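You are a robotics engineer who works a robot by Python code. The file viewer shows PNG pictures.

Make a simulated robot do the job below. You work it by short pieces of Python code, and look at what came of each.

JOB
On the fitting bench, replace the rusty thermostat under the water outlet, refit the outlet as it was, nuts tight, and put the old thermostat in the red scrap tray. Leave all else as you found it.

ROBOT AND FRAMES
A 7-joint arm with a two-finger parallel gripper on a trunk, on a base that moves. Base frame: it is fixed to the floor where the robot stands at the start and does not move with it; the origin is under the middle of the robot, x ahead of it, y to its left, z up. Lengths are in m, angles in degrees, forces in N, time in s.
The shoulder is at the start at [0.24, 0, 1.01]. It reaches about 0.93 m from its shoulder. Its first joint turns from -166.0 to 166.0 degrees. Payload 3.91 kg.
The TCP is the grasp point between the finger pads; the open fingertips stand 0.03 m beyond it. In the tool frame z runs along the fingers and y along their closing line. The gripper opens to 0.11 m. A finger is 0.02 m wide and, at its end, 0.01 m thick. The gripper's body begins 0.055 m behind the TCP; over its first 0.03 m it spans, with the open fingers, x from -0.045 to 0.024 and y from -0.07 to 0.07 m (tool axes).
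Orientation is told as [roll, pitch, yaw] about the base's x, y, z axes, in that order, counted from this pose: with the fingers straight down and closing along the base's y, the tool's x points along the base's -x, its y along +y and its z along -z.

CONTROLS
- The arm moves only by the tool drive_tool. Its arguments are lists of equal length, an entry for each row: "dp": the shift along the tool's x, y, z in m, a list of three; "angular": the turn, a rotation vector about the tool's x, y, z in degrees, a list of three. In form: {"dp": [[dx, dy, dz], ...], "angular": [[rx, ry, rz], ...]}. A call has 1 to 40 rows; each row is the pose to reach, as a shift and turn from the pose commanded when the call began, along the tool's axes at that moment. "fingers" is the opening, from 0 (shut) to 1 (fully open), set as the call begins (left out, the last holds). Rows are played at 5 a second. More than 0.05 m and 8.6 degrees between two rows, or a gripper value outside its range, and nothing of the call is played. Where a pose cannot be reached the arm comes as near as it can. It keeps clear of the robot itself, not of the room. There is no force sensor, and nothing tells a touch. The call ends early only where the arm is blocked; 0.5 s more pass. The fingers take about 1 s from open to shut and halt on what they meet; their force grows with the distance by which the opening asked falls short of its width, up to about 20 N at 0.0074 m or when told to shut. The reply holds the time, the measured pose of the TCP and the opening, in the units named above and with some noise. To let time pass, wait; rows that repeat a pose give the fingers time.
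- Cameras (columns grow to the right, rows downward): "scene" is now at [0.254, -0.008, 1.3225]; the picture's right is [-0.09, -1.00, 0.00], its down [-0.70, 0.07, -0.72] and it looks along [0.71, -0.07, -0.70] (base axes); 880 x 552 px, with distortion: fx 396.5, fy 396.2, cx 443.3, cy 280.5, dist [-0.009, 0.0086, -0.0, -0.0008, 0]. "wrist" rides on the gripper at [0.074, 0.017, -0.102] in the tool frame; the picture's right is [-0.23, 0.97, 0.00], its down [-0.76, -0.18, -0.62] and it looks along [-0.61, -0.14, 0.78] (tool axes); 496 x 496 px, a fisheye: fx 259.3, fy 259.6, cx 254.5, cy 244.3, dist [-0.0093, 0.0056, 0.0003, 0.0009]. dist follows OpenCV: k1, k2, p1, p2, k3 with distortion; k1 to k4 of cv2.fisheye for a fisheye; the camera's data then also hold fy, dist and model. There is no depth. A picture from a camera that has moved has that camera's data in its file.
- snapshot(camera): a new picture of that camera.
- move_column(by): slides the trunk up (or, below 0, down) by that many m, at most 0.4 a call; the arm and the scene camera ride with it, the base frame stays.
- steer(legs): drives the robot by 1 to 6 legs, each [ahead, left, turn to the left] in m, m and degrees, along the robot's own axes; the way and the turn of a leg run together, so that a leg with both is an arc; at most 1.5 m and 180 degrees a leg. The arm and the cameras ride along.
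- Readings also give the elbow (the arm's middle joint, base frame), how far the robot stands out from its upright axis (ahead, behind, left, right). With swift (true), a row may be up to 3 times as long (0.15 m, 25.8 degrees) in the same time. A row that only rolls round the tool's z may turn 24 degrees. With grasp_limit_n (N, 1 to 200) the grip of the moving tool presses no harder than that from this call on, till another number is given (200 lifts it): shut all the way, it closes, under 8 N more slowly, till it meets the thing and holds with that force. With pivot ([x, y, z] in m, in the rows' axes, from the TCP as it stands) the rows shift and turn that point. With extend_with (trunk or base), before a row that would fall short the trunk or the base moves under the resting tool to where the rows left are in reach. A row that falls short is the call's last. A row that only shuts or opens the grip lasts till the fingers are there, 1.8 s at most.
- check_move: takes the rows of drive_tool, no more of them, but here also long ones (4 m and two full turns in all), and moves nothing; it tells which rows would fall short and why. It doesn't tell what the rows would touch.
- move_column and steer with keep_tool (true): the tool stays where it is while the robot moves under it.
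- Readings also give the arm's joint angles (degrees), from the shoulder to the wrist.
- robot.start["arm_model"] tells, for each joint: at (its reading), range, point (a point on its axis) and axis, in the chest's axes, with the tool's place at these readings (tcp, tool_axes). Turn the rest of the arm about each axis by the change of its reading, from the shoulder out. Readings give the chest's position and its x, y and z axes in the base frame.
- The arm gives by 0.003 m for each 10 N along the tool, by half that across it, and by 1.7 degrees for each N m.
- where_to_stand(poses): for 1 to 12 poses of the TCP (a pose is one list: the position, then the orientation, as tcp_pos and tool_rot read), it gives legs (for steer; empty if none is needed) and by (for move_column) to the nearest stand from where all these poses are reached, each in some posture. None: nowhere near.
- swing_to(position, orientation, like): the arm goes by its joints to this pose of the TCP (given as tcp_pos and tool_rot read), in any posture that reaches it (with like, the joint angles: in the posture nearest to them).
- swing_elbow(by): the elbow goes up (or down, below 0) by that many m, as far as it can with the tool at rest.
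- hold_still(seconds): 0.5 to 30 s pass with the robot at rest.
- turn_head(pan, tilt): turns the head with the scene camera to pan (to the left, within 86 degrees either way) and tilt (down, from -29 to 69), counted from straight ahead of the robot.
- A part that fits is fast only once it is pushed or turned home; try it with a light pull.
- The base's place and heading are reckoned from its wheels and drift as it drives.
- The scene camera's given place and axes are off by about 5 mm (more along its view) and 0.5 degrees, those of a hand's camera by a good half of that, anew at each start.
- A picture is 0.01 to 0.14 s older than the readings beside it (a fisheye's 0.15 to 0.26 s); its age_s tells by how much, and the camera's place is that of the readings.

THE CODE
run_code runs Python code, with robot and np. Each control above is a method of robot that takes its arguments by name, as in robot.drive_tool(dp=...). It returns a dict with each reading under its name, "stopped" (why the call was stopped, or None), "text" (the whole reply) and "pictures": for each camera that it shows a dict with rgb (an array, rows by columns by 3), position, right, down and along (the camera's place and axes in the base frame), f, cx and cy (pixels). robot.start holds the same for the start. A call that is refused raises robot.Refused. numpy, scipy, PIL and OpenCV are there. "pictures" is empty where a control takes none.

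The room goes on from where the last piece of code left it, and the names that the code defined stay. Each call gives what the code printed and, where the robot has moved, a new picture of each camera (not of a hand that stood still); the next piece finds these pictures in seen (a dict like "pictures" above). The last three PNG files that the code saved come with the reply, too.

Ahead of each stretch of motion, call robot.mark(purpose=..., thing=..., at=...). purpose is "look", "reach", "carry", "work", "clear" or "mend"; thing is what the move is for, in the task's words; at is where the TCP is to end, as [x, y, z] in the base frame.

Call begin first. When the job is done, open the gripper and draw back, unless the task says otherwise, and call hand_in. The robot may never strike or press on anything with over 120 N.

Request:
begin()

```text
The code runs in /workdir/runs/start0.
clock: 0.0
tcp_pos: [0.4484, 0.3281, 1.0655]
tool_rot: [0.0, -0.1, 0.1]
grip_width: 0.11
joint angles: [-1.5, 101.9, -57.0, 110.7, 114.9, -115.2, 121.4]
elbow: [0.5904, 0.0393, 1.1021]
trunk travel left (down, up): [-0.525, 0.157]
robot x, y, heading: [0.0043, 0.0025, 0.0]
stands out: [0.657, 0.34, 0.398, 0.34]
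chest position: [0.1404, 0.0007, 1.0119]
chest axes: [[1.0, 0.0, 0.0], [0.0, 1.0, 0.0], [0.0, 0.0, 1.0]]
head pan, tilt: [-5.4, 44.3]
at 0 s; pictures: scene, wrist
```

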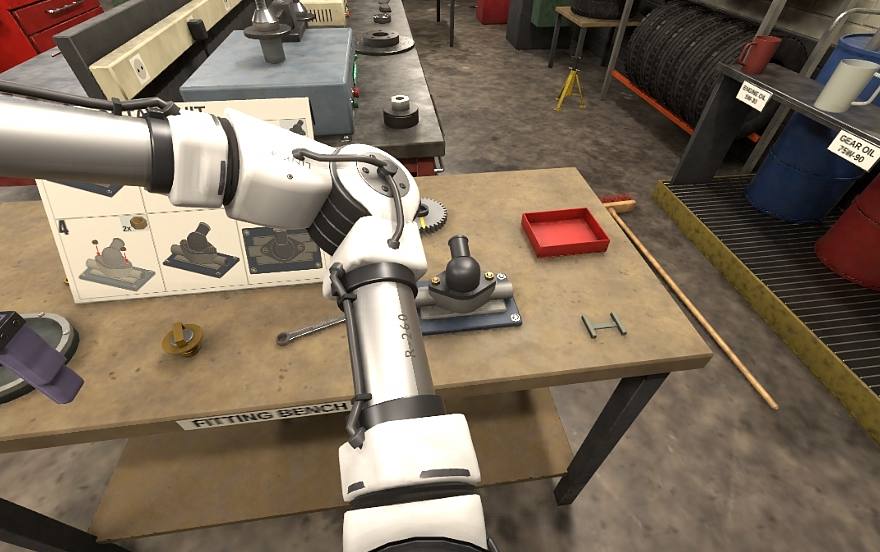

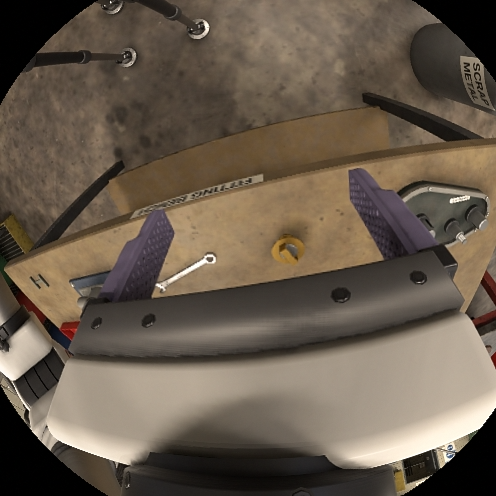

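```python
from PIL import Image
import cv2, json
s=robot.start
print({k:v for k,v in s.items() if k not in('pictures',)})
for c,p in s['pictures'].items():
    print(c,{k:v for k,v in p.items() if k!='rgb'})
def crop(p,box,sc,name):
    im=Image.fromarray(p['rgb']).crop(box)
    im=im.resize((int(im.width*sc),int(im.height*sc)),Image.BICUBIC); im.save(name)
P0=s['pictures']
crop(P0['scene'],(20,80,360,320),4,'a.png')
crop(P0['scene'],(390,190,650,360),5,'b.png')
crop(P0['wrist'],(0,140,496,340),3,'c.png')
```

```text
{'stopped': None, 'text': 'clock: 0.0\ntcp_pos: [0.4484, 0.3281, 1.0655]\ntool_rot: [0.0, -0.1, 0.1]\ngrip_width: 0.11\njoint angles: [-1.5, 101.9, -57.0, 110.7, 114.9, -115.2, 121.4]\nelbow: [0.5904, 0.0393, 1.1021]\ntrunk travel left (down, up): [-0.525, 0.157]\nrobot x, y, heading: [0.0043, 0.0025, 0.0]\nstands out: [0.657, 0.34, 0.398, 0.34]\nchest position: [0.1404, 0.0007, 1.0119]\nchest axes: [[1.0, 0.0, 0.0], [0.0, 1.0, 0.0], [0.0, 0.0, 1.0]]\nhead pan, tilt: [-5.4, 44.3]', 'clock': 0.0, 'tcp_pos': [0.4484, 0.3281, 1.0655], 'tool_rot': [0.0, -0.1, 0.1], 'grip_width': 0.11, 'joint angles': [-1.5, 101.9, -57.0, 110.7, 114.9, -115.2, 121.4], 'elbow': [0.5904, 0.0393, 1.1021], 'trunk travel left (down, up)': [-0.525, 0.157], 'robot x, y, heading': [0.0043, 0.0025, 0.0], 'stands out': [0.657, 0.34, 0.398, 0.34], 'chest position': [0.1404, 0.0007, 1.0119], 'chest axes': [[1.0, 0.0, 0.0], [0.0, 1.0, 0.0], [0.0, 0.0, 1.0]], 'head pan, tilt': [-5.4, 44.3], 'arm_model': {'at': [-1.51, 101.91, -57.0, 110.73, 114.94, -115.17, 121.41], 'range': [[-164.0, 164.0], [-66.0, 124.0], [-147.0, 147.0], [2.0, 147.0], [-164.0, 164.0], [-115.0, 115.0], [-172.0, 172.0]], 'point': [[0.1, 0.0, 0.1], [0.1, 0.0, 0.0], [0.2056, 0.0028, 0.0223], [0.4474, 0.0388, 0.0931], [0.4236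, 0.139, 0.1555], [0.308, 0.328, 0.2597], [0.308, 0.328, 0.1897]], 'axis': [[0.0, 0.0, -1.0], [0.0264, -0.9997, 0.0], [0.9781, 0.0258, 0.2063], [-0.1586, -0.5491, 0.8206], [-0.472, 0.7721, 0.4254], [0.8532, 0.5216, 0.0], [0.0, 0.0002, -1.0]], 'slides': [False, False, False, False, False, False, False], 'tcp': [0.308, 0.3281, 0.0547], 'tool_axes': [[-1.0, -0.0005, 0.0], [-0.0005, 1.0, 0.0002], [0.0, 0.0002, -1.0]]}}
scene {'position': array([ 0.254 , -0.008 ,  1.3225]), 'right': array([-0.0944, -0.9955,  0.    ]), 'down': array([-0.6953,  0.066 , -0.7156]), 'along': array([ 0.7124, -0.0676, -0.6985]), 'f': 396.5, 'cx': 443.3, 'cy': 280.5, 'fy': 396.2, 'dist': array([-0.009 ,  0.0086, -0.    , -0.0008,  0.    ]), 'model': 'radial', 'age_s': 0.034}
wrist {'position': array([0.3751, 0.3461, 1.1667]), 'right': array([ 0.2257,  0.9742, -0.001 ]), 'down': array([ 0.7616, -0.1758,  0.6237]), 'along': array([ 0.6074, -0.1415, -0.7816]), 'f': 259.3, 'cx': 254.5, 'cy': 244.3, 'fy': 259.6, 'dist': array([-0.0093,  0.0056,  0.0003,  0.0009]), 'model': 'fisheye', 'age_s': 0.191}
at 0 s; pictures: a.png, b.png, c.png
```

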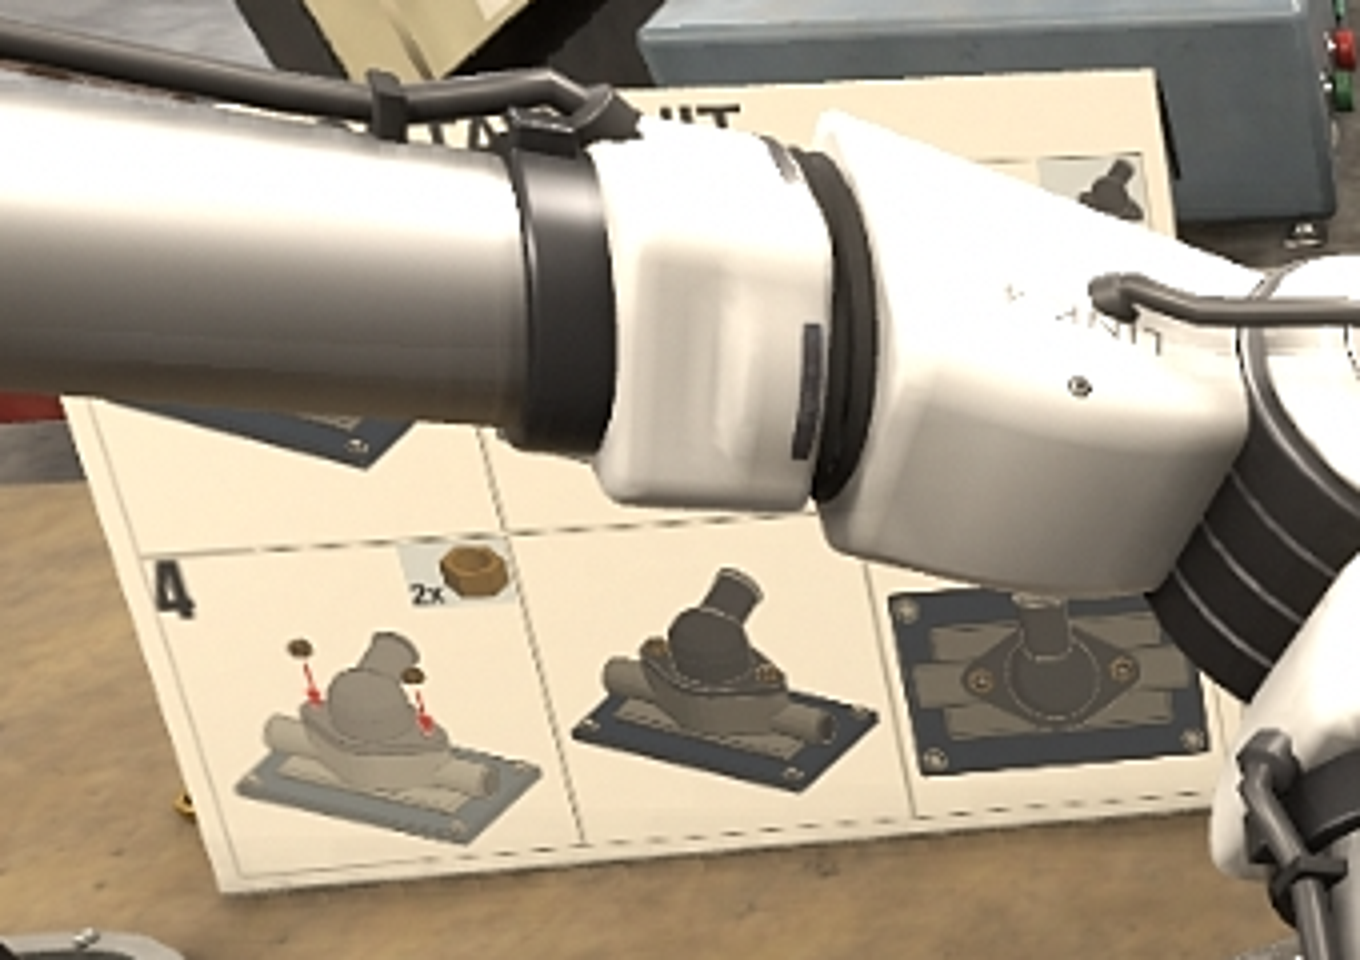

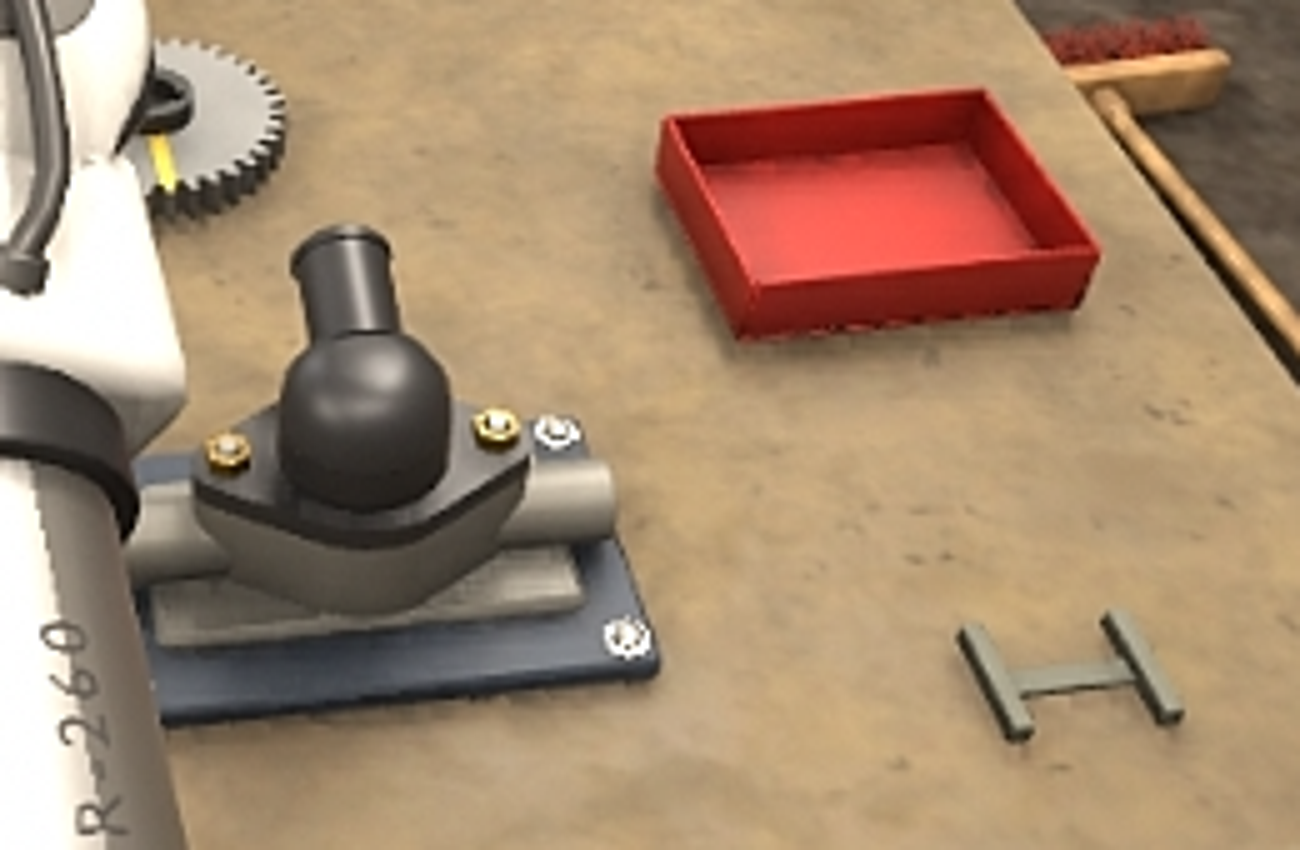

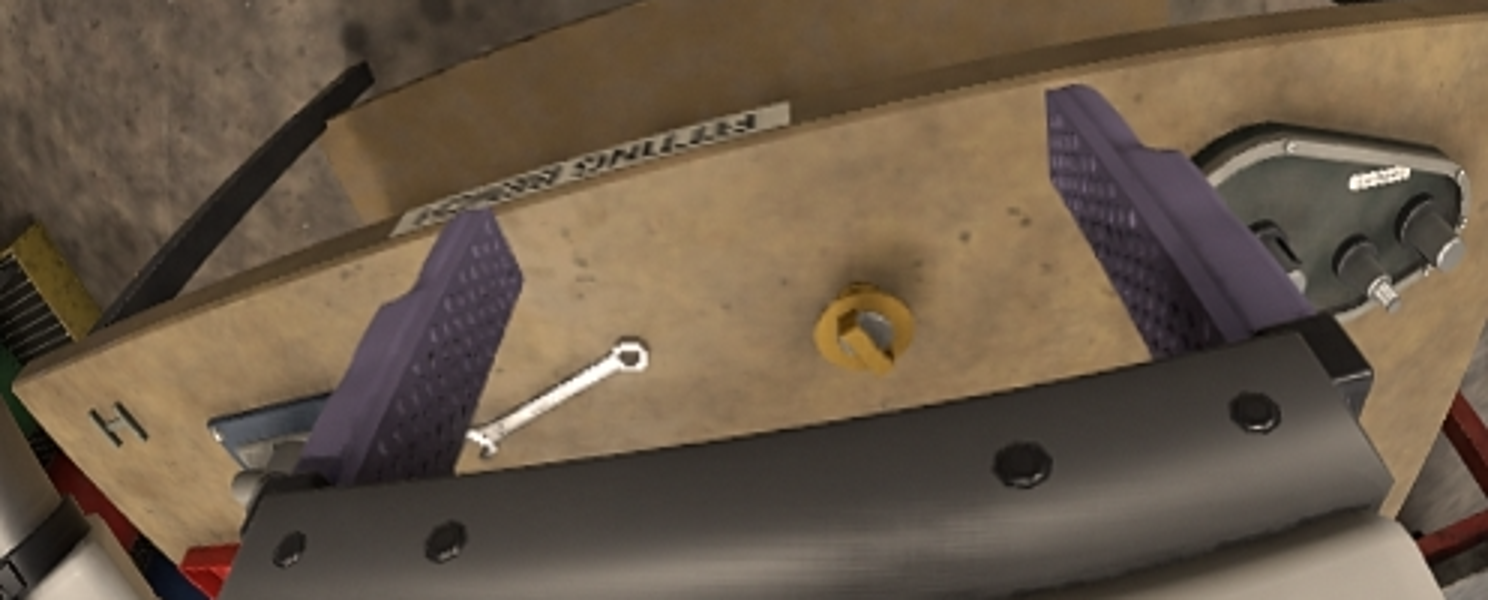

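```python
from scipy.spatial.transform import Rotation as Rot
from scipy.optimize import least_squares
def Kof(p): return np.array([[p['f'],0,p['cx']],[0,p.get('fy',p['f']),p['cy']],[0,0,1.]])
def Rc(p): return np.array([p['right'],p['down'],p['along']]).T
def ray(p,uv):
    a=np.array(uv,float).reshape(-1,1,2)
    if p['model']=='fisheye': n=cv2.fisheye.undistortPoints(a,Kof(p),np.array(p['dist'],float))
    else: n=cv2.undistortPoints(a,Kof(p),np.array(p['dist'],float))
    n=n.reshape(-1,2); d=np.c_[n,np.ones(len(n))]@Rc(p).T
    d/=np.linalg.norm(d,axis=1)[:,None]
    return d[0] if np.ndim(uv)==1 else d
def proj(p,X):
    X=np.array(X,float); c=(X.reshape(-1,3)-p['position'])@Rc(p)
    if p['model']=='fisheye':
        r=np.hypot(c[:,0],c[:,1]); th=np.arctan2(r,c[:,2]); k=p['dist']
        td=th*(1+k[0]*th**2+k[1]*th**4+k[2]*th**6+k[3]*th**8)
        uv=np.c_[p['f']*td*c[:,0]/np.maximum(r,1e-12)+p['cx'],p['fy']*td*c[:,1]/np.maximum(r,1e-12)+p['cy']]
    else:
        uv=cv2.projectPoints(c.reshape(-1,1,3),np.zeros(3),np.zeros(3),Kof(p),np.array(p['dist'],float))[0].reshape(-1,2)
    return uv[0] if X.ndim==1 else uv
def onz(p,uv,z):
    d=ray(p,uv); o=np.array(p['position'])
    return o+d*((z-o[2])/d[...,2])[...,None]
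def tri(obs):
    A=np.zeros((3,3));b=np.zeros(3)
    for p,uv in obs:
        d=ray(p,uv);M=np.eye(3)-np.outer(d,d);A+=M;b+=M@p['position']
    X=np.linalg.solve(A,b)
    return X,[np.round(proj(p,X)-np.array(uv),1) for p,uv in obs]
np.set_printoptions(precision=4,suppress=True)
S,W=P0['scene'],P0['wrist']
print('ring',tri([(S,(283,339)),(W,(210,258.5))]))
print('H',tri([(S,(604,325)),(W,(39.5,281))]))
print('therm',tri([(S,(182,338)),(W,(288,250))]))
print('corner',tri([(S,(712,353)),(W,(5,266))]))
print('plate corner bolt',tri([(S,(515,317)),(W,(72,283))]))
crop(S,(140,290,360,380),6,'a.png')
crop(S,(0,280,140,420),6,'b.png')
```

```text
ring (array([0.6492, 0.2024, 0.8316]), [array([0. , 0.2]), array([0. , 0.1])])
H (array([ 0.6358, -0.306 ,  0.8226]), [array([0. , 0.2]), array([0. , 0.1])])
therm (array([0.6423, 0.3385, 0.8564]), [array([0.1, 1.6]), array([0.3, 1.4])])
corner (array([ 0.5701, -0.4573,  0.8112]), [array([0.4, 2.5]), array([0.2, 1.3])])
plate corner bolt (array([ 0.6542, -0.162 ,  0.8337]), [array([0.2, 1.7]), array([0.2, 1.1])])
at 0 s; pictures: a.png, b.png
```

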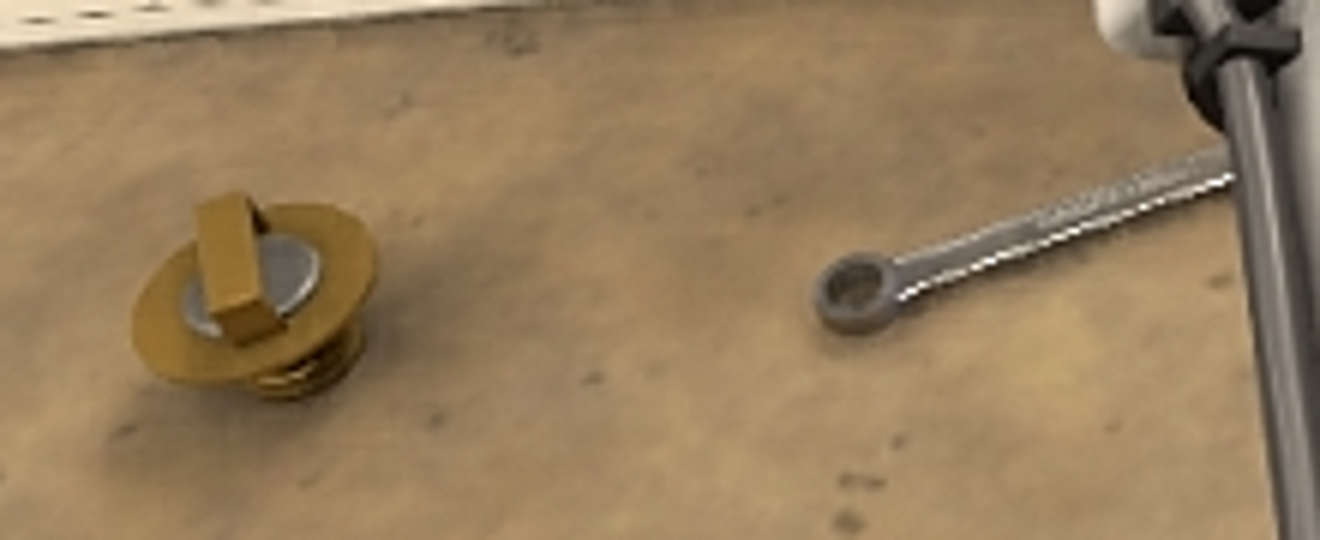

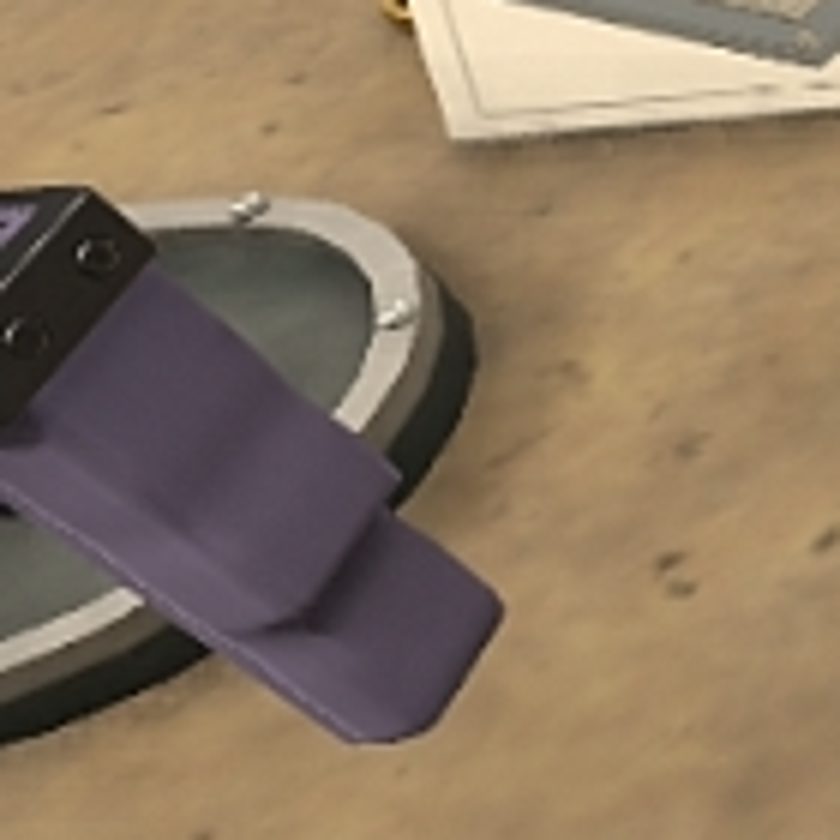

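```python
zb=0.82
b1=onz(S,(515.3,317.3),0.832); b2=onz(S,(501.3,276.3),0.832); print(b1,b2,(b1+b2)/2)
print('plate front edge',onz(S,(423,334),0.82),onz(S,(521.5,325),0.82))
for z in (0.87,0.88,0.89,0.90): print(z,onz(S,(435.6,280.3),z),onz(S,(489.2,275.2),z))
print('tray',[onz(S,uv,0.82) for uv in [(538,257.5),(606,251.5)]],[onz(S,uv,0.845) for uv in [(540.5,247),(609.5,240),(587,208),(523,213.5)]])
print('card',onz(S,(75,303),0.82),onz(S,(325,283),0.82))
print('bench edge',onz(S,(712,353),0.82),onz(S,(0,441),0.82),onz(S,(577,168),.82))
print('gear',onz(S,(425,213),0.83))
for k in range(3):
    r=robot.snapshot(camera='scene')
    print(r.keys())
    break
crop(r['pictures']['scene'],(410,225,530,340),10,'a.png')
```

```text
[ 0.6583 -0.1634  0.832 ] [ 0.7552 -0.1599  0.832 ] [ 0.7068 -0.1617  0.832 ]
plate front edge [ 0.6479 -0.0129  0.82  ] [ 0.6511 -0.1736  0.82  ]
0.87 [ 0.7172 -0.0393  0.87  ] [ 0.7208 -0.1287  0.87  ]
0.88 [ 0.7069 -0.0386  0.88  ] [ 0.7105 -0.126   0.88  ]
0.89 [ 0.6967 -0.0379  0.89  ] [ 0.7002 -0.1234  0.89  ]
0.9 [ 0.6865 -0.0372  0.9   ] [ 0.6899 -0.1207  0.9   ]
tray [array([ 0.8126, -0.2447,  0.82  ]), array([ 0.8176, -0.3828,  0.82  ])] [array([ 0.8139, -0.2457,  0.845 ]), array([ 0.8222, -0.3843,  0.845 ]), array([ 0.932 , -0.3794,  0.845 ]), array([ 0.9248, -0.2388,  0.845 ])]
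card [0.771  0.5767 0.82  ] [0.7802 0.1563 0.82  ]
bench edge [ 0.5692 -0.4517  0.82  ] [0.5276 0.534  0.82  ] [ 1.1458 -0.4374  0.82  ]
gear [ 0.9675 -0.0361  0.83  ]
dict_keys(['stopped', 'text', 'taken', 'pictures'])
at 0 s; pictures: a.png
```

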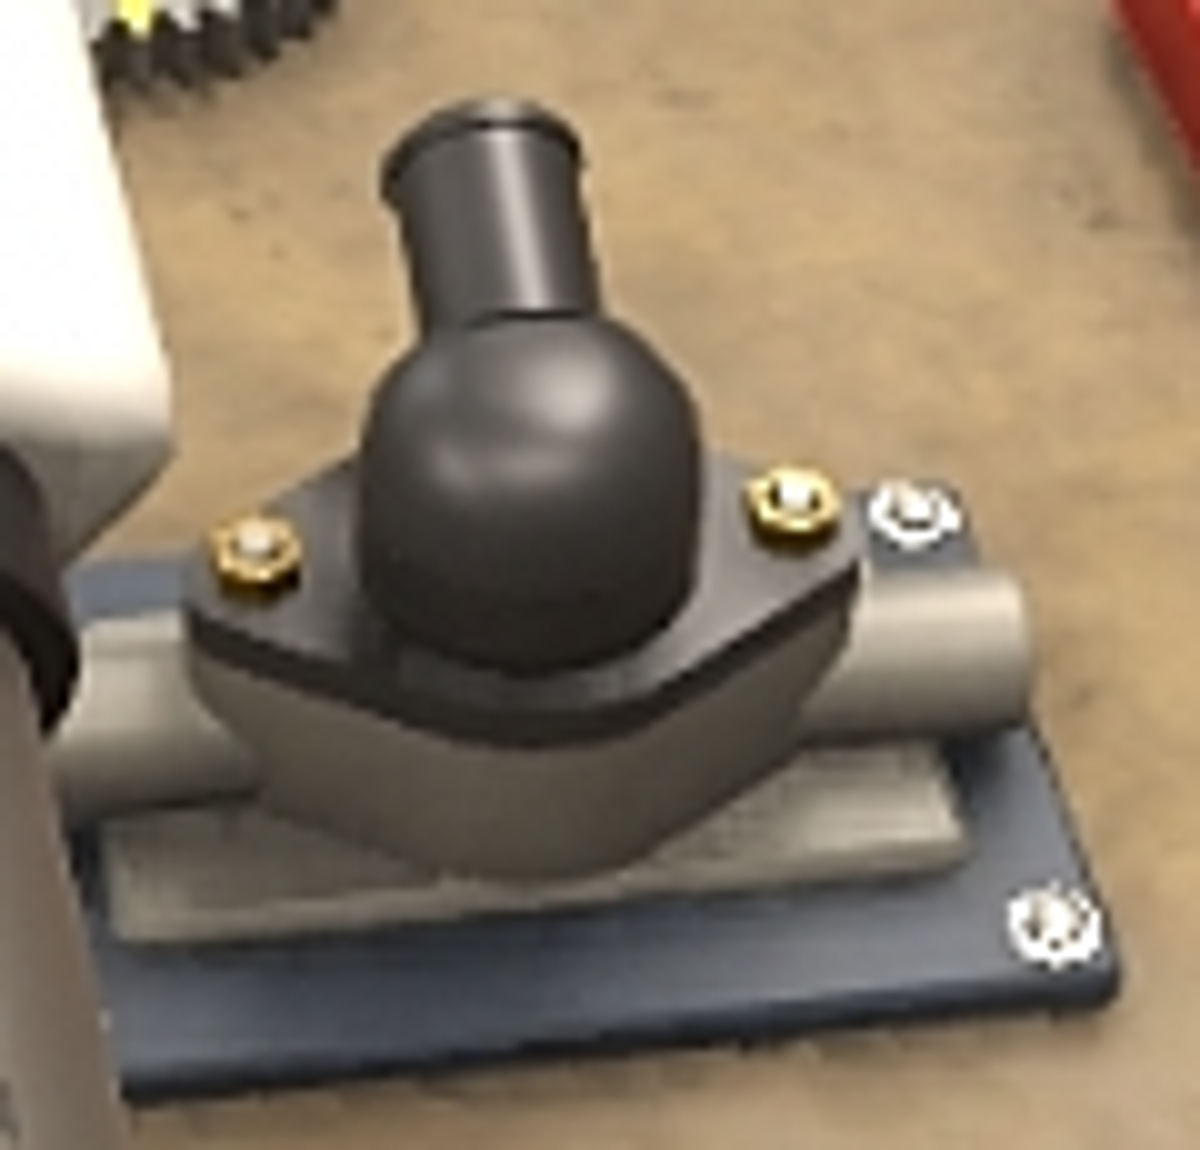

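```python
from scipy.spatial.transform import Slerp
R0=np.diag([-1.,1,-1])
def RR(rpy): return Rot.from_euler('xyz',rpy,degrees=True).as_matrix()@R0
def rpy_of(R): return Rot.from_matrix(R@R0.T).as_euler('xyz',degrees=True)
def Y(yaw): return RR([0,0,yaw])
class C: pass
C.p=np.array(s['tcp_pos']); C.R=RR([0,0,0]); C.last=s; C.log=[]
def path(wps,v=0.035,w=7.5,p0=None,Rs=None,ease=True):
    """wps: list of (pos,R). smooth-ish rows of absolute poses"""
    p=C.p if p0 is None else p0; R=C.R if Rs is None else Rs
    out=[]
    for wp in wps:
        q,Q=np.array(wp[0],float),wp[1]
        vv=wp[2] if len(wp)>2 else v
        ww=wp[3] if len(wp)>3 else w
        rv=Rot.from_matrix(R.T@Q).as_rotvec()
        n=max(1,int(np.ceil(max(np.linalg.norm(q-p)/vv,np.degrees(np.linalg.norm(rv))/ww)-1e-6)))
        for i in range(1,n+1):
            t=i/n; out.append((p+(q-p)*t,R@Rot.from_rotvec(rv*t).as_matrix()))
        p,R=q,Q
    return out
def rows(poses):
    return dict(dp=[(C.R.T@(q-C.p)).tolist() for q,Q in poses],angular=[Rot.from_matrix(C.R.T@Q).as_rotvec(degrees=True).tolist() for q,Q in poses])
def show(r):
    print('t',r['clock'],'tcp',r['tcp_pos'],r['tool_rot'],'w',r['grip_width'],'q',r['joint angles'],'stop',r['stopped'],'| err mm',np.round((np.array(r['tcp_pos'])-C.p)*1000,1),'rot',np.round(Rot.from_matrix(RR(r['tool_rot'])@C.R.T).as_rotvec(degrees=True),1))
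def play(poses,width=None,quiet=False,**kw):
    a=rows(poses)
    if width is not None: a['fingers']=float(np.clip(width/0.11,0,1))
    r=robot.drive_tool(**a,**kw)
    C.p,C.R=np.array(poses[-1][0]),poses[-1][1]; C.last=r; C.log.append((C.p.copy(),C.R.copy(),{k:v for k,v in r.items() if k!='pictures'}))
    if not quiet or r['stopped']: show(r)
    if r['stopped']: print(r['text'])
    return r
def chk(poses):
    r=robot.check_move(**rows(poses)); print(r['text']); return r
ps=path([((0.62,0.06,1.05),Y(-60)),((0.68,-0.03,1.01),Y(-88))])
print(len(ps)); r=chk(ps); print(r.keys())
ps=path([((0.62,0.06,1.05),Y(60)),((0.68,-0.03,1.01),Y(92))])
r=chk(ps)
```

```text
14
every row is in reach
dict_keys(['stopped', 'text', 'every row is in reach', 'pictures'])
every row is in reach
at 0 s; pictures: scene, wrist
```

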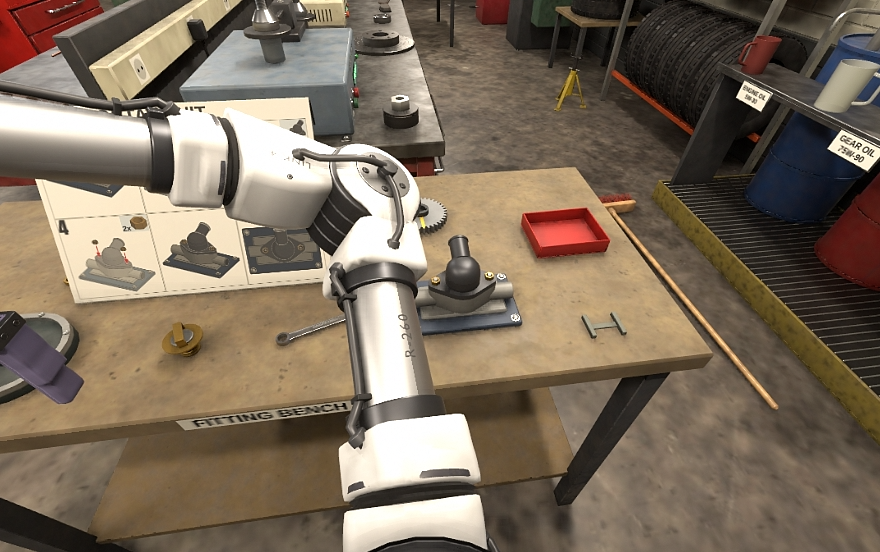

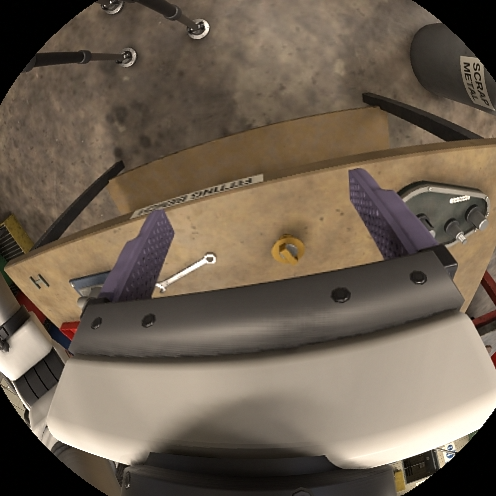

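```python
robot.mark(purpose='reach',thing='left nut of the water outlet',at=[0.665,-0.015,1.0])
ps=path([((0.665,-0.015,1.0),Y(-45))],v=0.04)
r=play(ps)
print(r['text'])
def pics(n=1,cams=('scene','wrist')):
    out={}
    for c in cams:
        L=[robot.snapshot(camera=c)['pictures'][c] for i in range(n)]
        p=dict(L[-1]); p['rgb']=np.mean([l['rgb'].astype(float) for l in L],0).round().astype(np.uint8)
        for k in('position','right','down','along'): p[k]=np.mean([l[k] for l in L],0)
        p['tcp']=C.p.copy(); p['R']=C.R.copy()
        out[c]=p
    return out
V1=pics(4)
crop(V1['scene'],(20,80,360,320),4,'a.png')
crop(V1['wrist'],(100,80,400,320),4,'b.png')
```

```text
t 2.7 tcp [0.6636, -0.0164, 0.9988] [0.0, 0.0, -45.0] w 0.11 q [61.2, 106.6, -71.1, 110.7, 112.5, -101.0, 99.5] stop None | err mm [-1.4 -1.4 -1.2] rot [0. 0. 0.]
clock: 2.7
tcp_pos: [0.6636, -0.0164, 0.9988]
tool_rot: [0.0, 0.0, -45.0]
grip_width: 0.11
joint angles: [61.2, 106.6, -71.1, 110.7, 112.5, -101.0, 99.5]
elbow: [0.4329, -0.2825, 1.1187]
joints allow a turn about the tool's z of: [80.0, -270.0]
trunk travel left (down, up): [-0.525, 0.157]
robot x, y, heading: [0.0043, 0.0025, 0.0]
stands out: [0.722, 0.34, 0.34, 0.352]
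chest position: [0.14, -0.0008, 1.0098]
chest axes: [[1.0, 0.0001, 0.0002], [-0.0001, 1.0, -0.0002], [-0.0002, 0.0002, 1.0]]
head pan, tilt: [-5.4, 44.3]
at 3 s; pictures: scene, wrist, a.png, b.png
```

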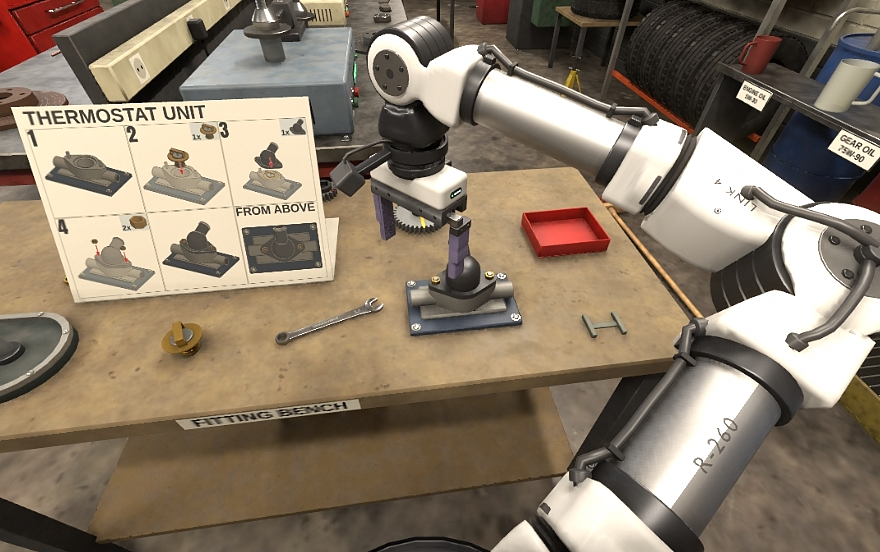

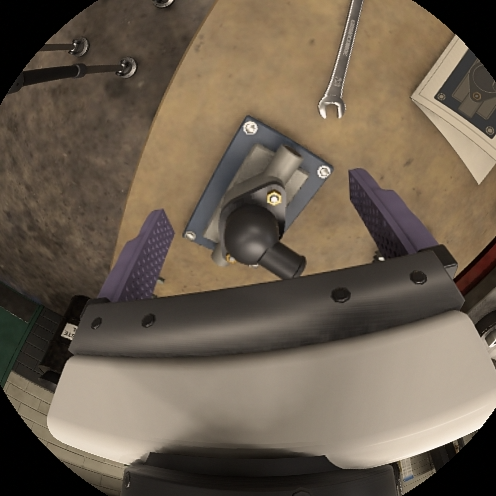

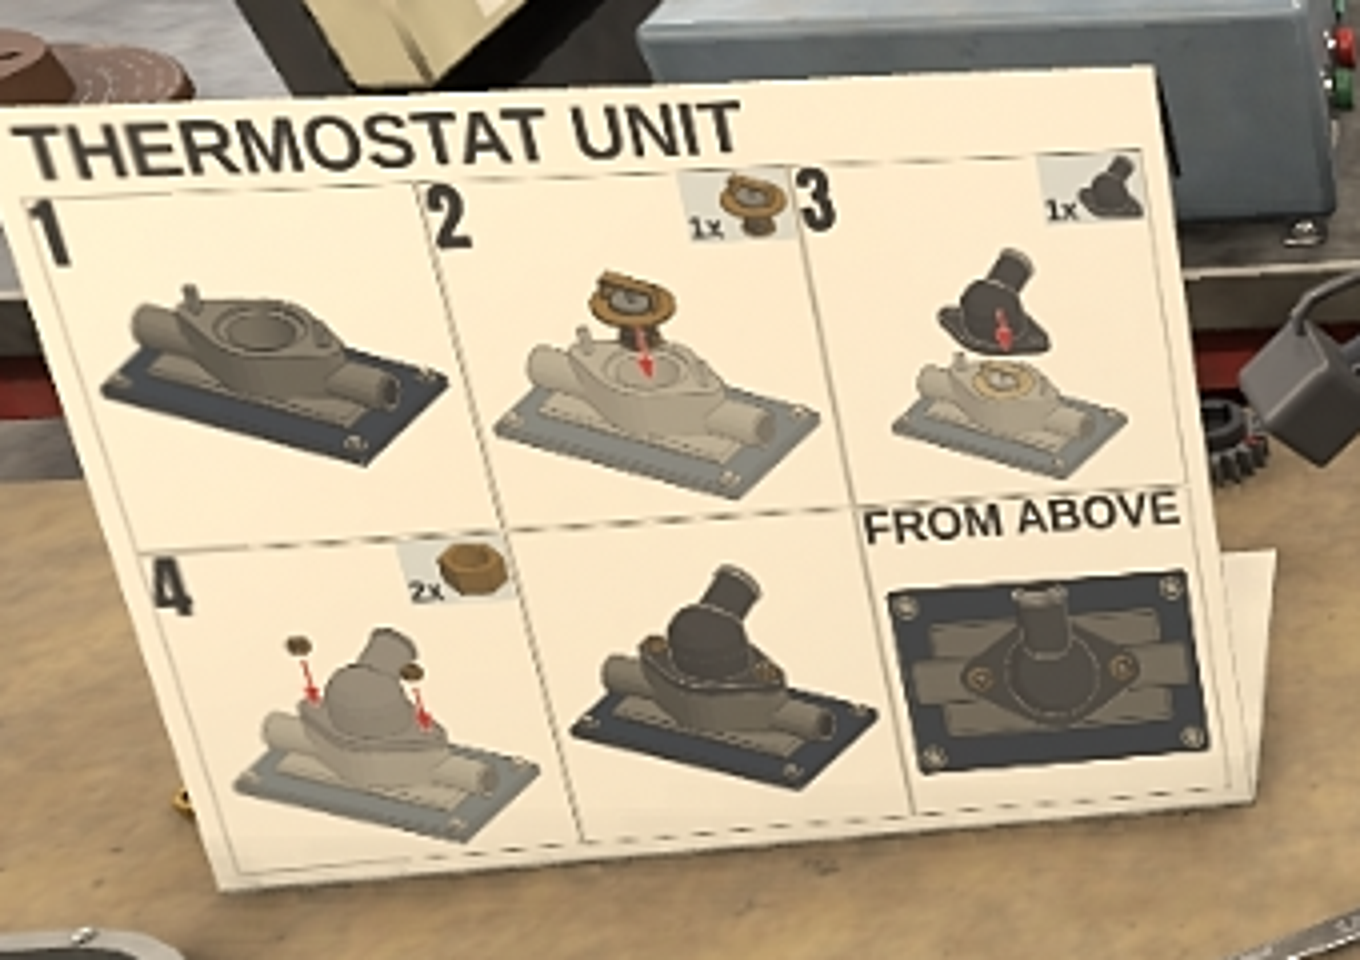

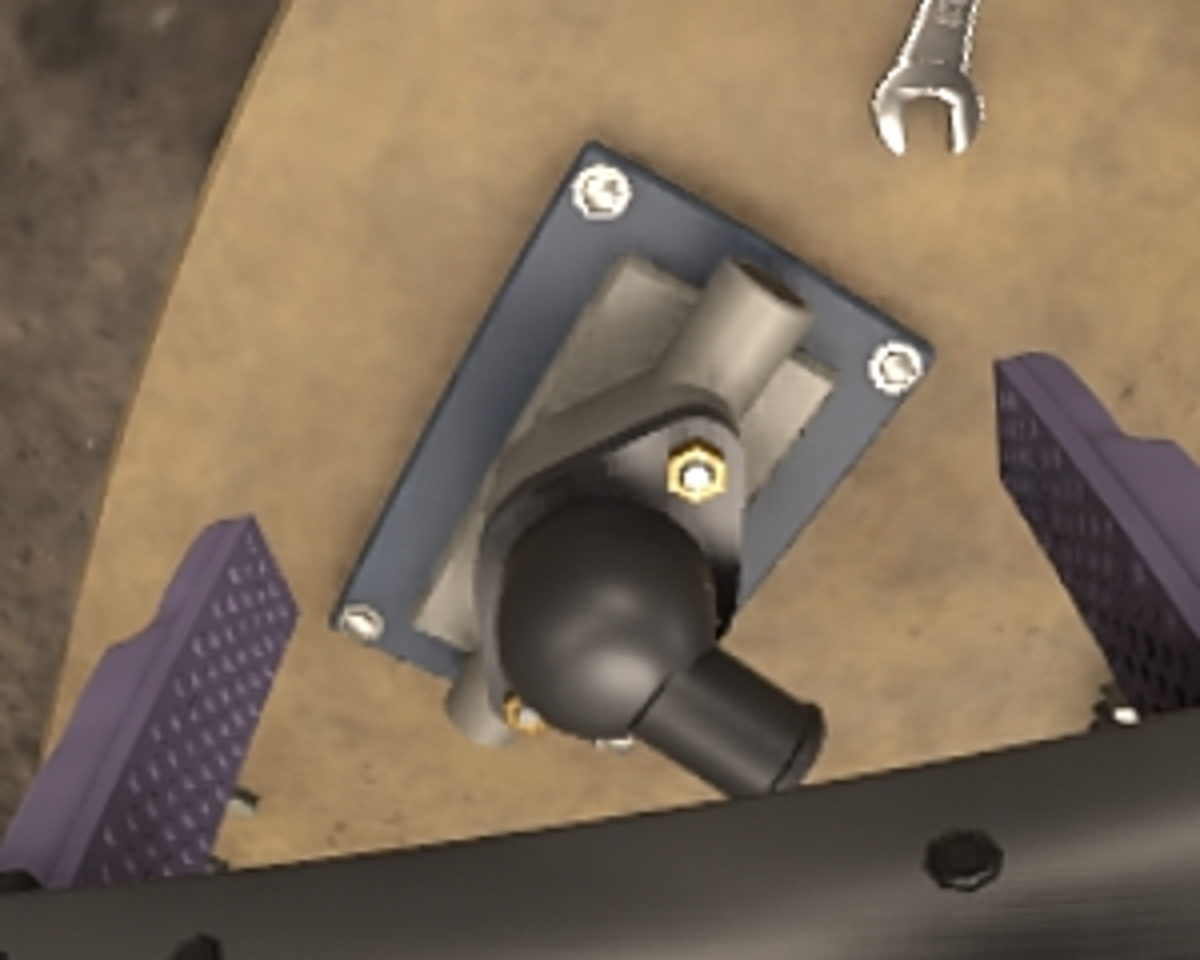

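```python
from PIL import ImageDraw
def zoom(p,box,sc,name=None,pts=None,lines=None,gam=1.0,grid=10):
    a=p['rgb'].astype(float)/255
    a=(a**gam*255).astype(np.uint8)
    x0,y0,x1,y1=[int(v) for v in box]
    im=Image.fromarray(a).crop((x0,y0,x1,y1)); im=im.resize((int(im.width*sc),int(im.height*sc)),Image.BICUBIC)
    d=ImageDraw.Draw(im)
    f=lambda uv:((uv[0]-x0+0.5)*sc,(uv[1]-y0+0.5)*sc)
    if grid:
        for x in range(-(-x0//grid)*grid,x1,grid):
            X=f((x,0))[0]; d.line([(X,0),(X,8)],fill=(0,255,255)); d.text((X+2,8),str(x),fill=(0,255,255))
        for y in range(-(-y0//grid)*grid,y1,grid):
            Yy=f((0,y))[1]; d.line([(0,Yy),(8,Yy)],fill=(0,255,255)); d.text((10,Yy-5),str(y),fill=(0,255,255))
    for X in (pts if pts is not None else []):
        u,v=f(proj(p,X) if len(X)==3 else X); d.line([(u-5,v),(u+5,v)],fill=(255,0,0)); d.line([(u,v-5),(u,v+5)],fill=(255,0,0))
    for L in (lines or []):
        L=np.array(L); uv=proj(p,L) if L.shape[1]==3 else L
        d.line([f(q) for q in uv],fill=(0,255,0))
    if name: im.save(name)
    return im
def side(ims,name):
    Wd=sum(i.width for i in ims);H=max(i.height for i in ims); o=Image.new('RGB',(Wd,H));x=0
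    for i in ims: o.paste(i,(x,0)); x+=i.width
    o.save(name)
V1=pics(12)
zoom(V1['wrist'],(210,160,320,290),9,'a.png',gam=0.8)
zoom(V1['scene'],(400,235,530,340),10,'b.png')
zoom(V1['wrist'],(290,0,400,130),8,'c.png')
```

```text
at 3 s; pictures: a.png, b.png, c.png
```

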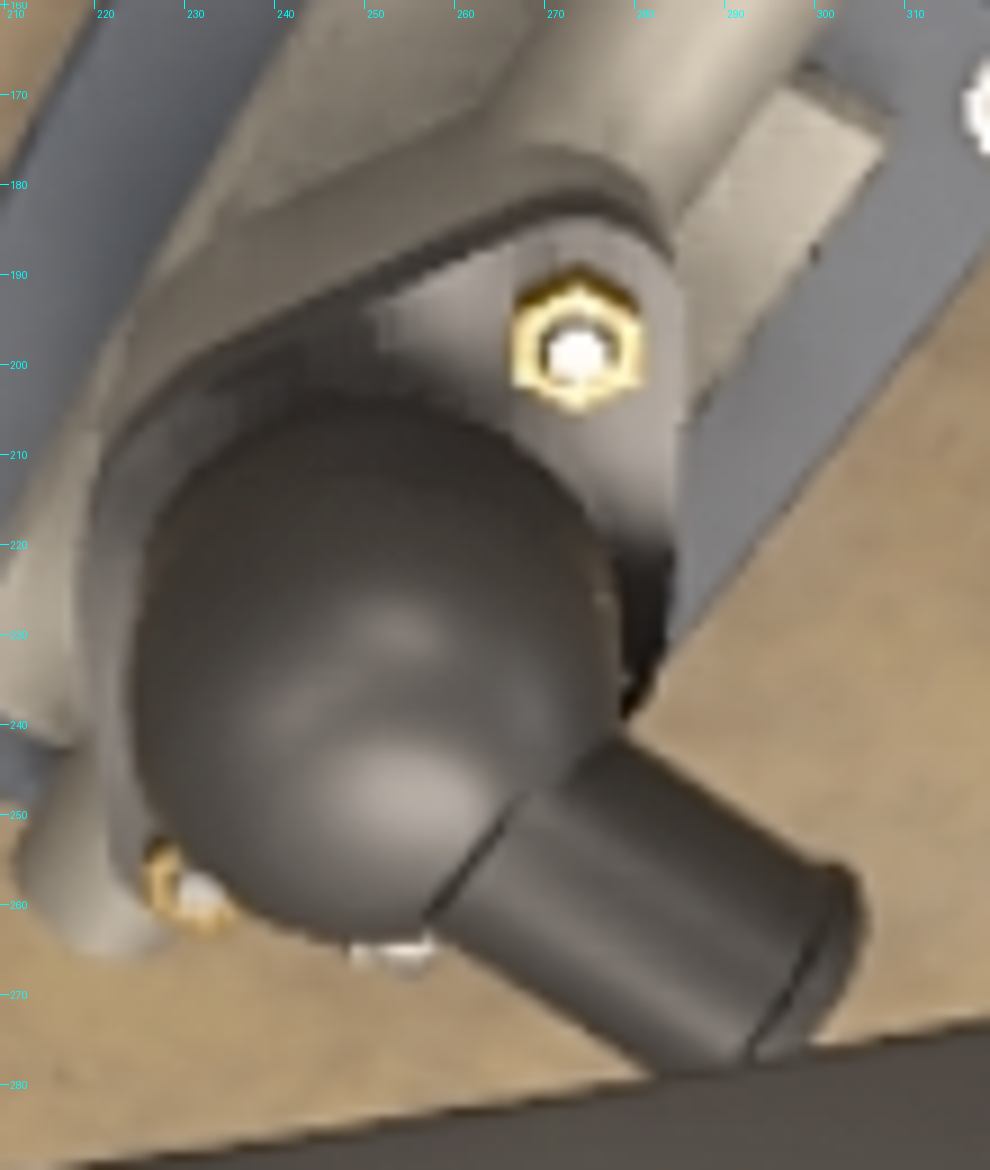

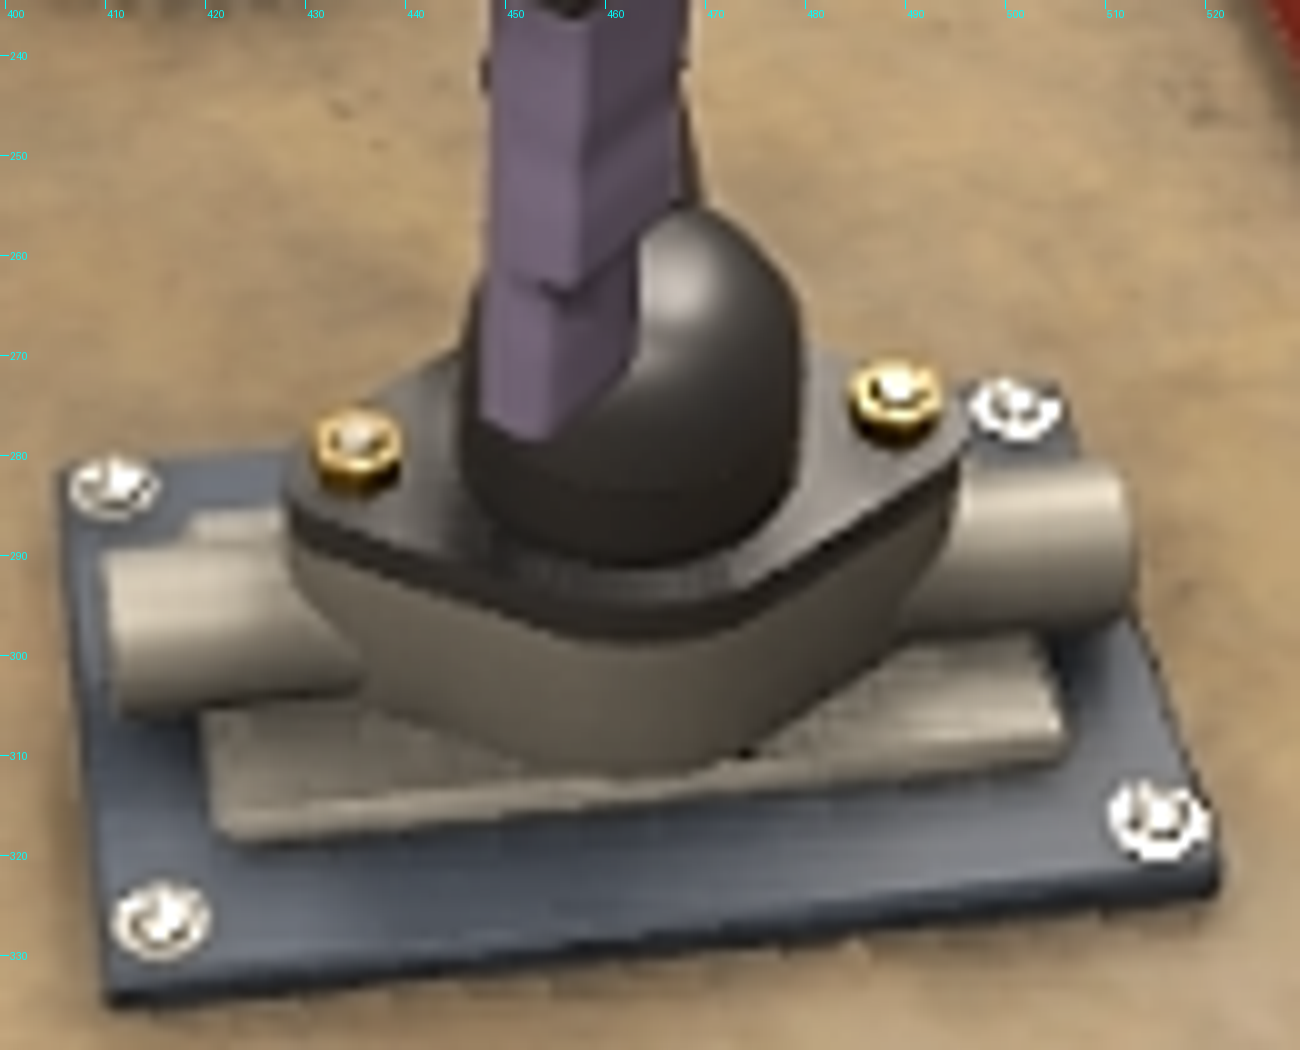

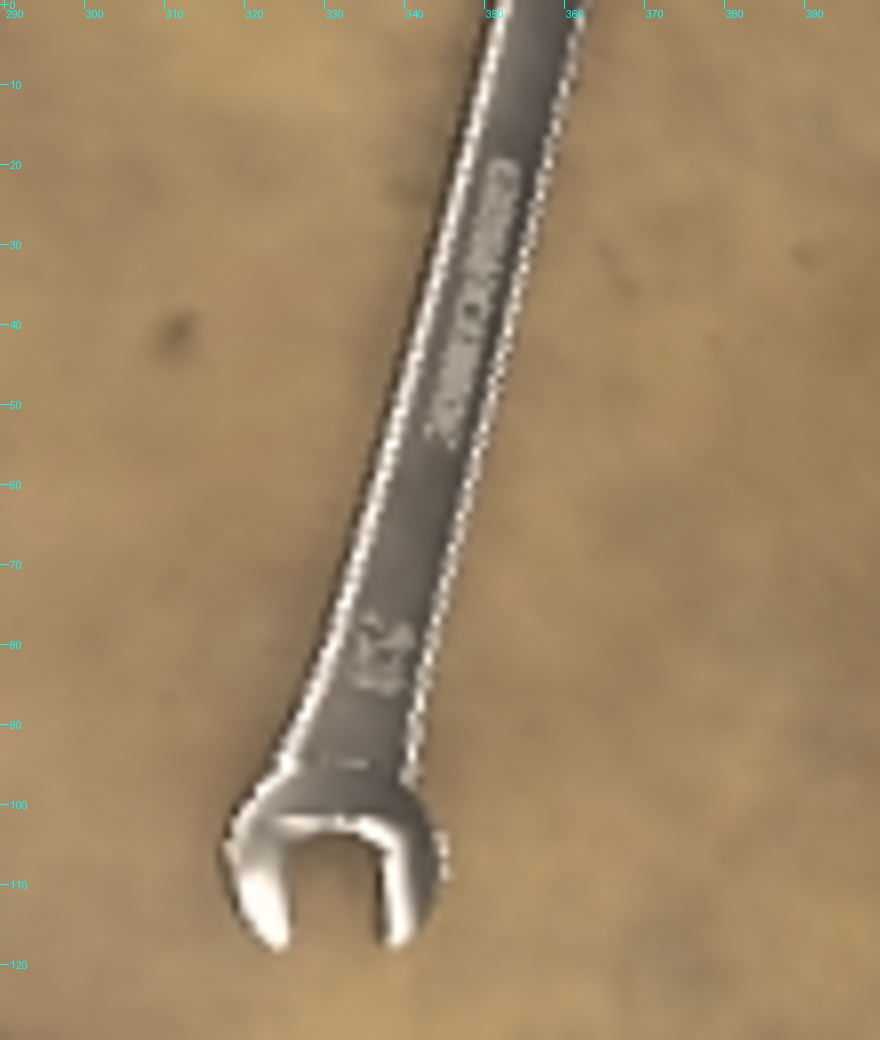

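```python
S1,W1=V1['scene'],V1['wrist']
def px(box,sc,x,y): return (box[0]+x/sc-0.5,box[1]+y/sc-0.5)
bw=(210,160);bs=(400,235)
obs={}
obs['studL']=[(S1,px(bs,10,355,437)),(W1,px(bw,9,577,353))]
obs['studR']=[(S1,px(bs,10,896,386)),(W1,px(bw,9,200,892))]
obs['bNL']=[(S1,px(bs,10,161,917)),(W1,px((100,80),4,602,191))]
obs['bFL']=[(S1,px(bs,10,114,485)),(W1,px((100,80),4,895,367))]
obs['bNR']=[(S1,px(bs,10,1158,818)),(W1,px((100,80),4,361,622))]
for k,o in obs.items(): print(k,tri(o))
zt=0.884
cs=[px(bw,9,*q) for q in [(577,288),(641,318),(642,383),(577,413),(513,383),(513,318)]]
X=onz(W1,cs,zt); c=X.mean(0); print(c,np.linalg.norm(X-c,axis=1),np.degrees(np.arctan2((X-c)[:,1],(X-c)[:,0])))
# finger geometry in tool frame
def tool_cam(p):
    q=dict(p); R=p['R']; q['position']=R.T@(p['position']-p['tcp'])
    for k in('right','down','along'): q[k]=R.T@p[k]
    return q
T1=tool_cam(W1); print(T1['position'],T1['right'],T1['down'],T1['along'])
def fing(w,t=0.01):
    L=[]
    for sg in(1,-1):
        y0,y1=sg*w/2,sg*(w/2+t)
        L.append([(0.01,y0,-0.03),(0.01,y0,0.03),(-0.01,y0,0.03),(-0.01,y0,-0.03)])
        L.append([(0.01,y0,0.03),(0.01,y1,0.03),(0.01,y1,0.0)])
    return L
side([zoom(T1,(90,190,190,310),6,lines=fing(0.11)),zoom(T1,(335,155,455,275),6,lines=fing(0.11))],'a.png')
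```

```text
studL (array([ 0.7002, -0.0381,  0.8913]), [array([ 0.7, -0.6]), array([ 0.1, -1.5])])
studR (array([ 0.7035, -0.1237,  0.891 ]), [array([ 0.2, -0.3]), array([-0. , -0.6])])
bNL (array([ 0.6532, -0.0036,  0.8343]), [array([ 1.1, -0.5]), array([ 0.5, -1.8])])
bFL (array([0.7446, 0.0001, 0.8408]), [array([ 1. , -0.6]), array([ 0.4, -1.8])])
bNR (array([ 0.6578, -0.1631,  0.8349]), [array([ 0.3, -0.4]), array([-0. , -0.6])])
[ 0.7035 -0.0423  0.884 ] [0.0075 0.0077 0.008  0.0076 0.0078 0.0079] [ 124.3046   63.4599    3.4944  -56.066  -117.5399 -177.5025]
[ 0.0726  0.0169 -0.101 ] [-0.2267  0.974  -0.0003] [-0.7602 -0.1771 -0.6251] [-0.6088 -0.1414  0.7806]
at 3 s; pictures: a.png
```

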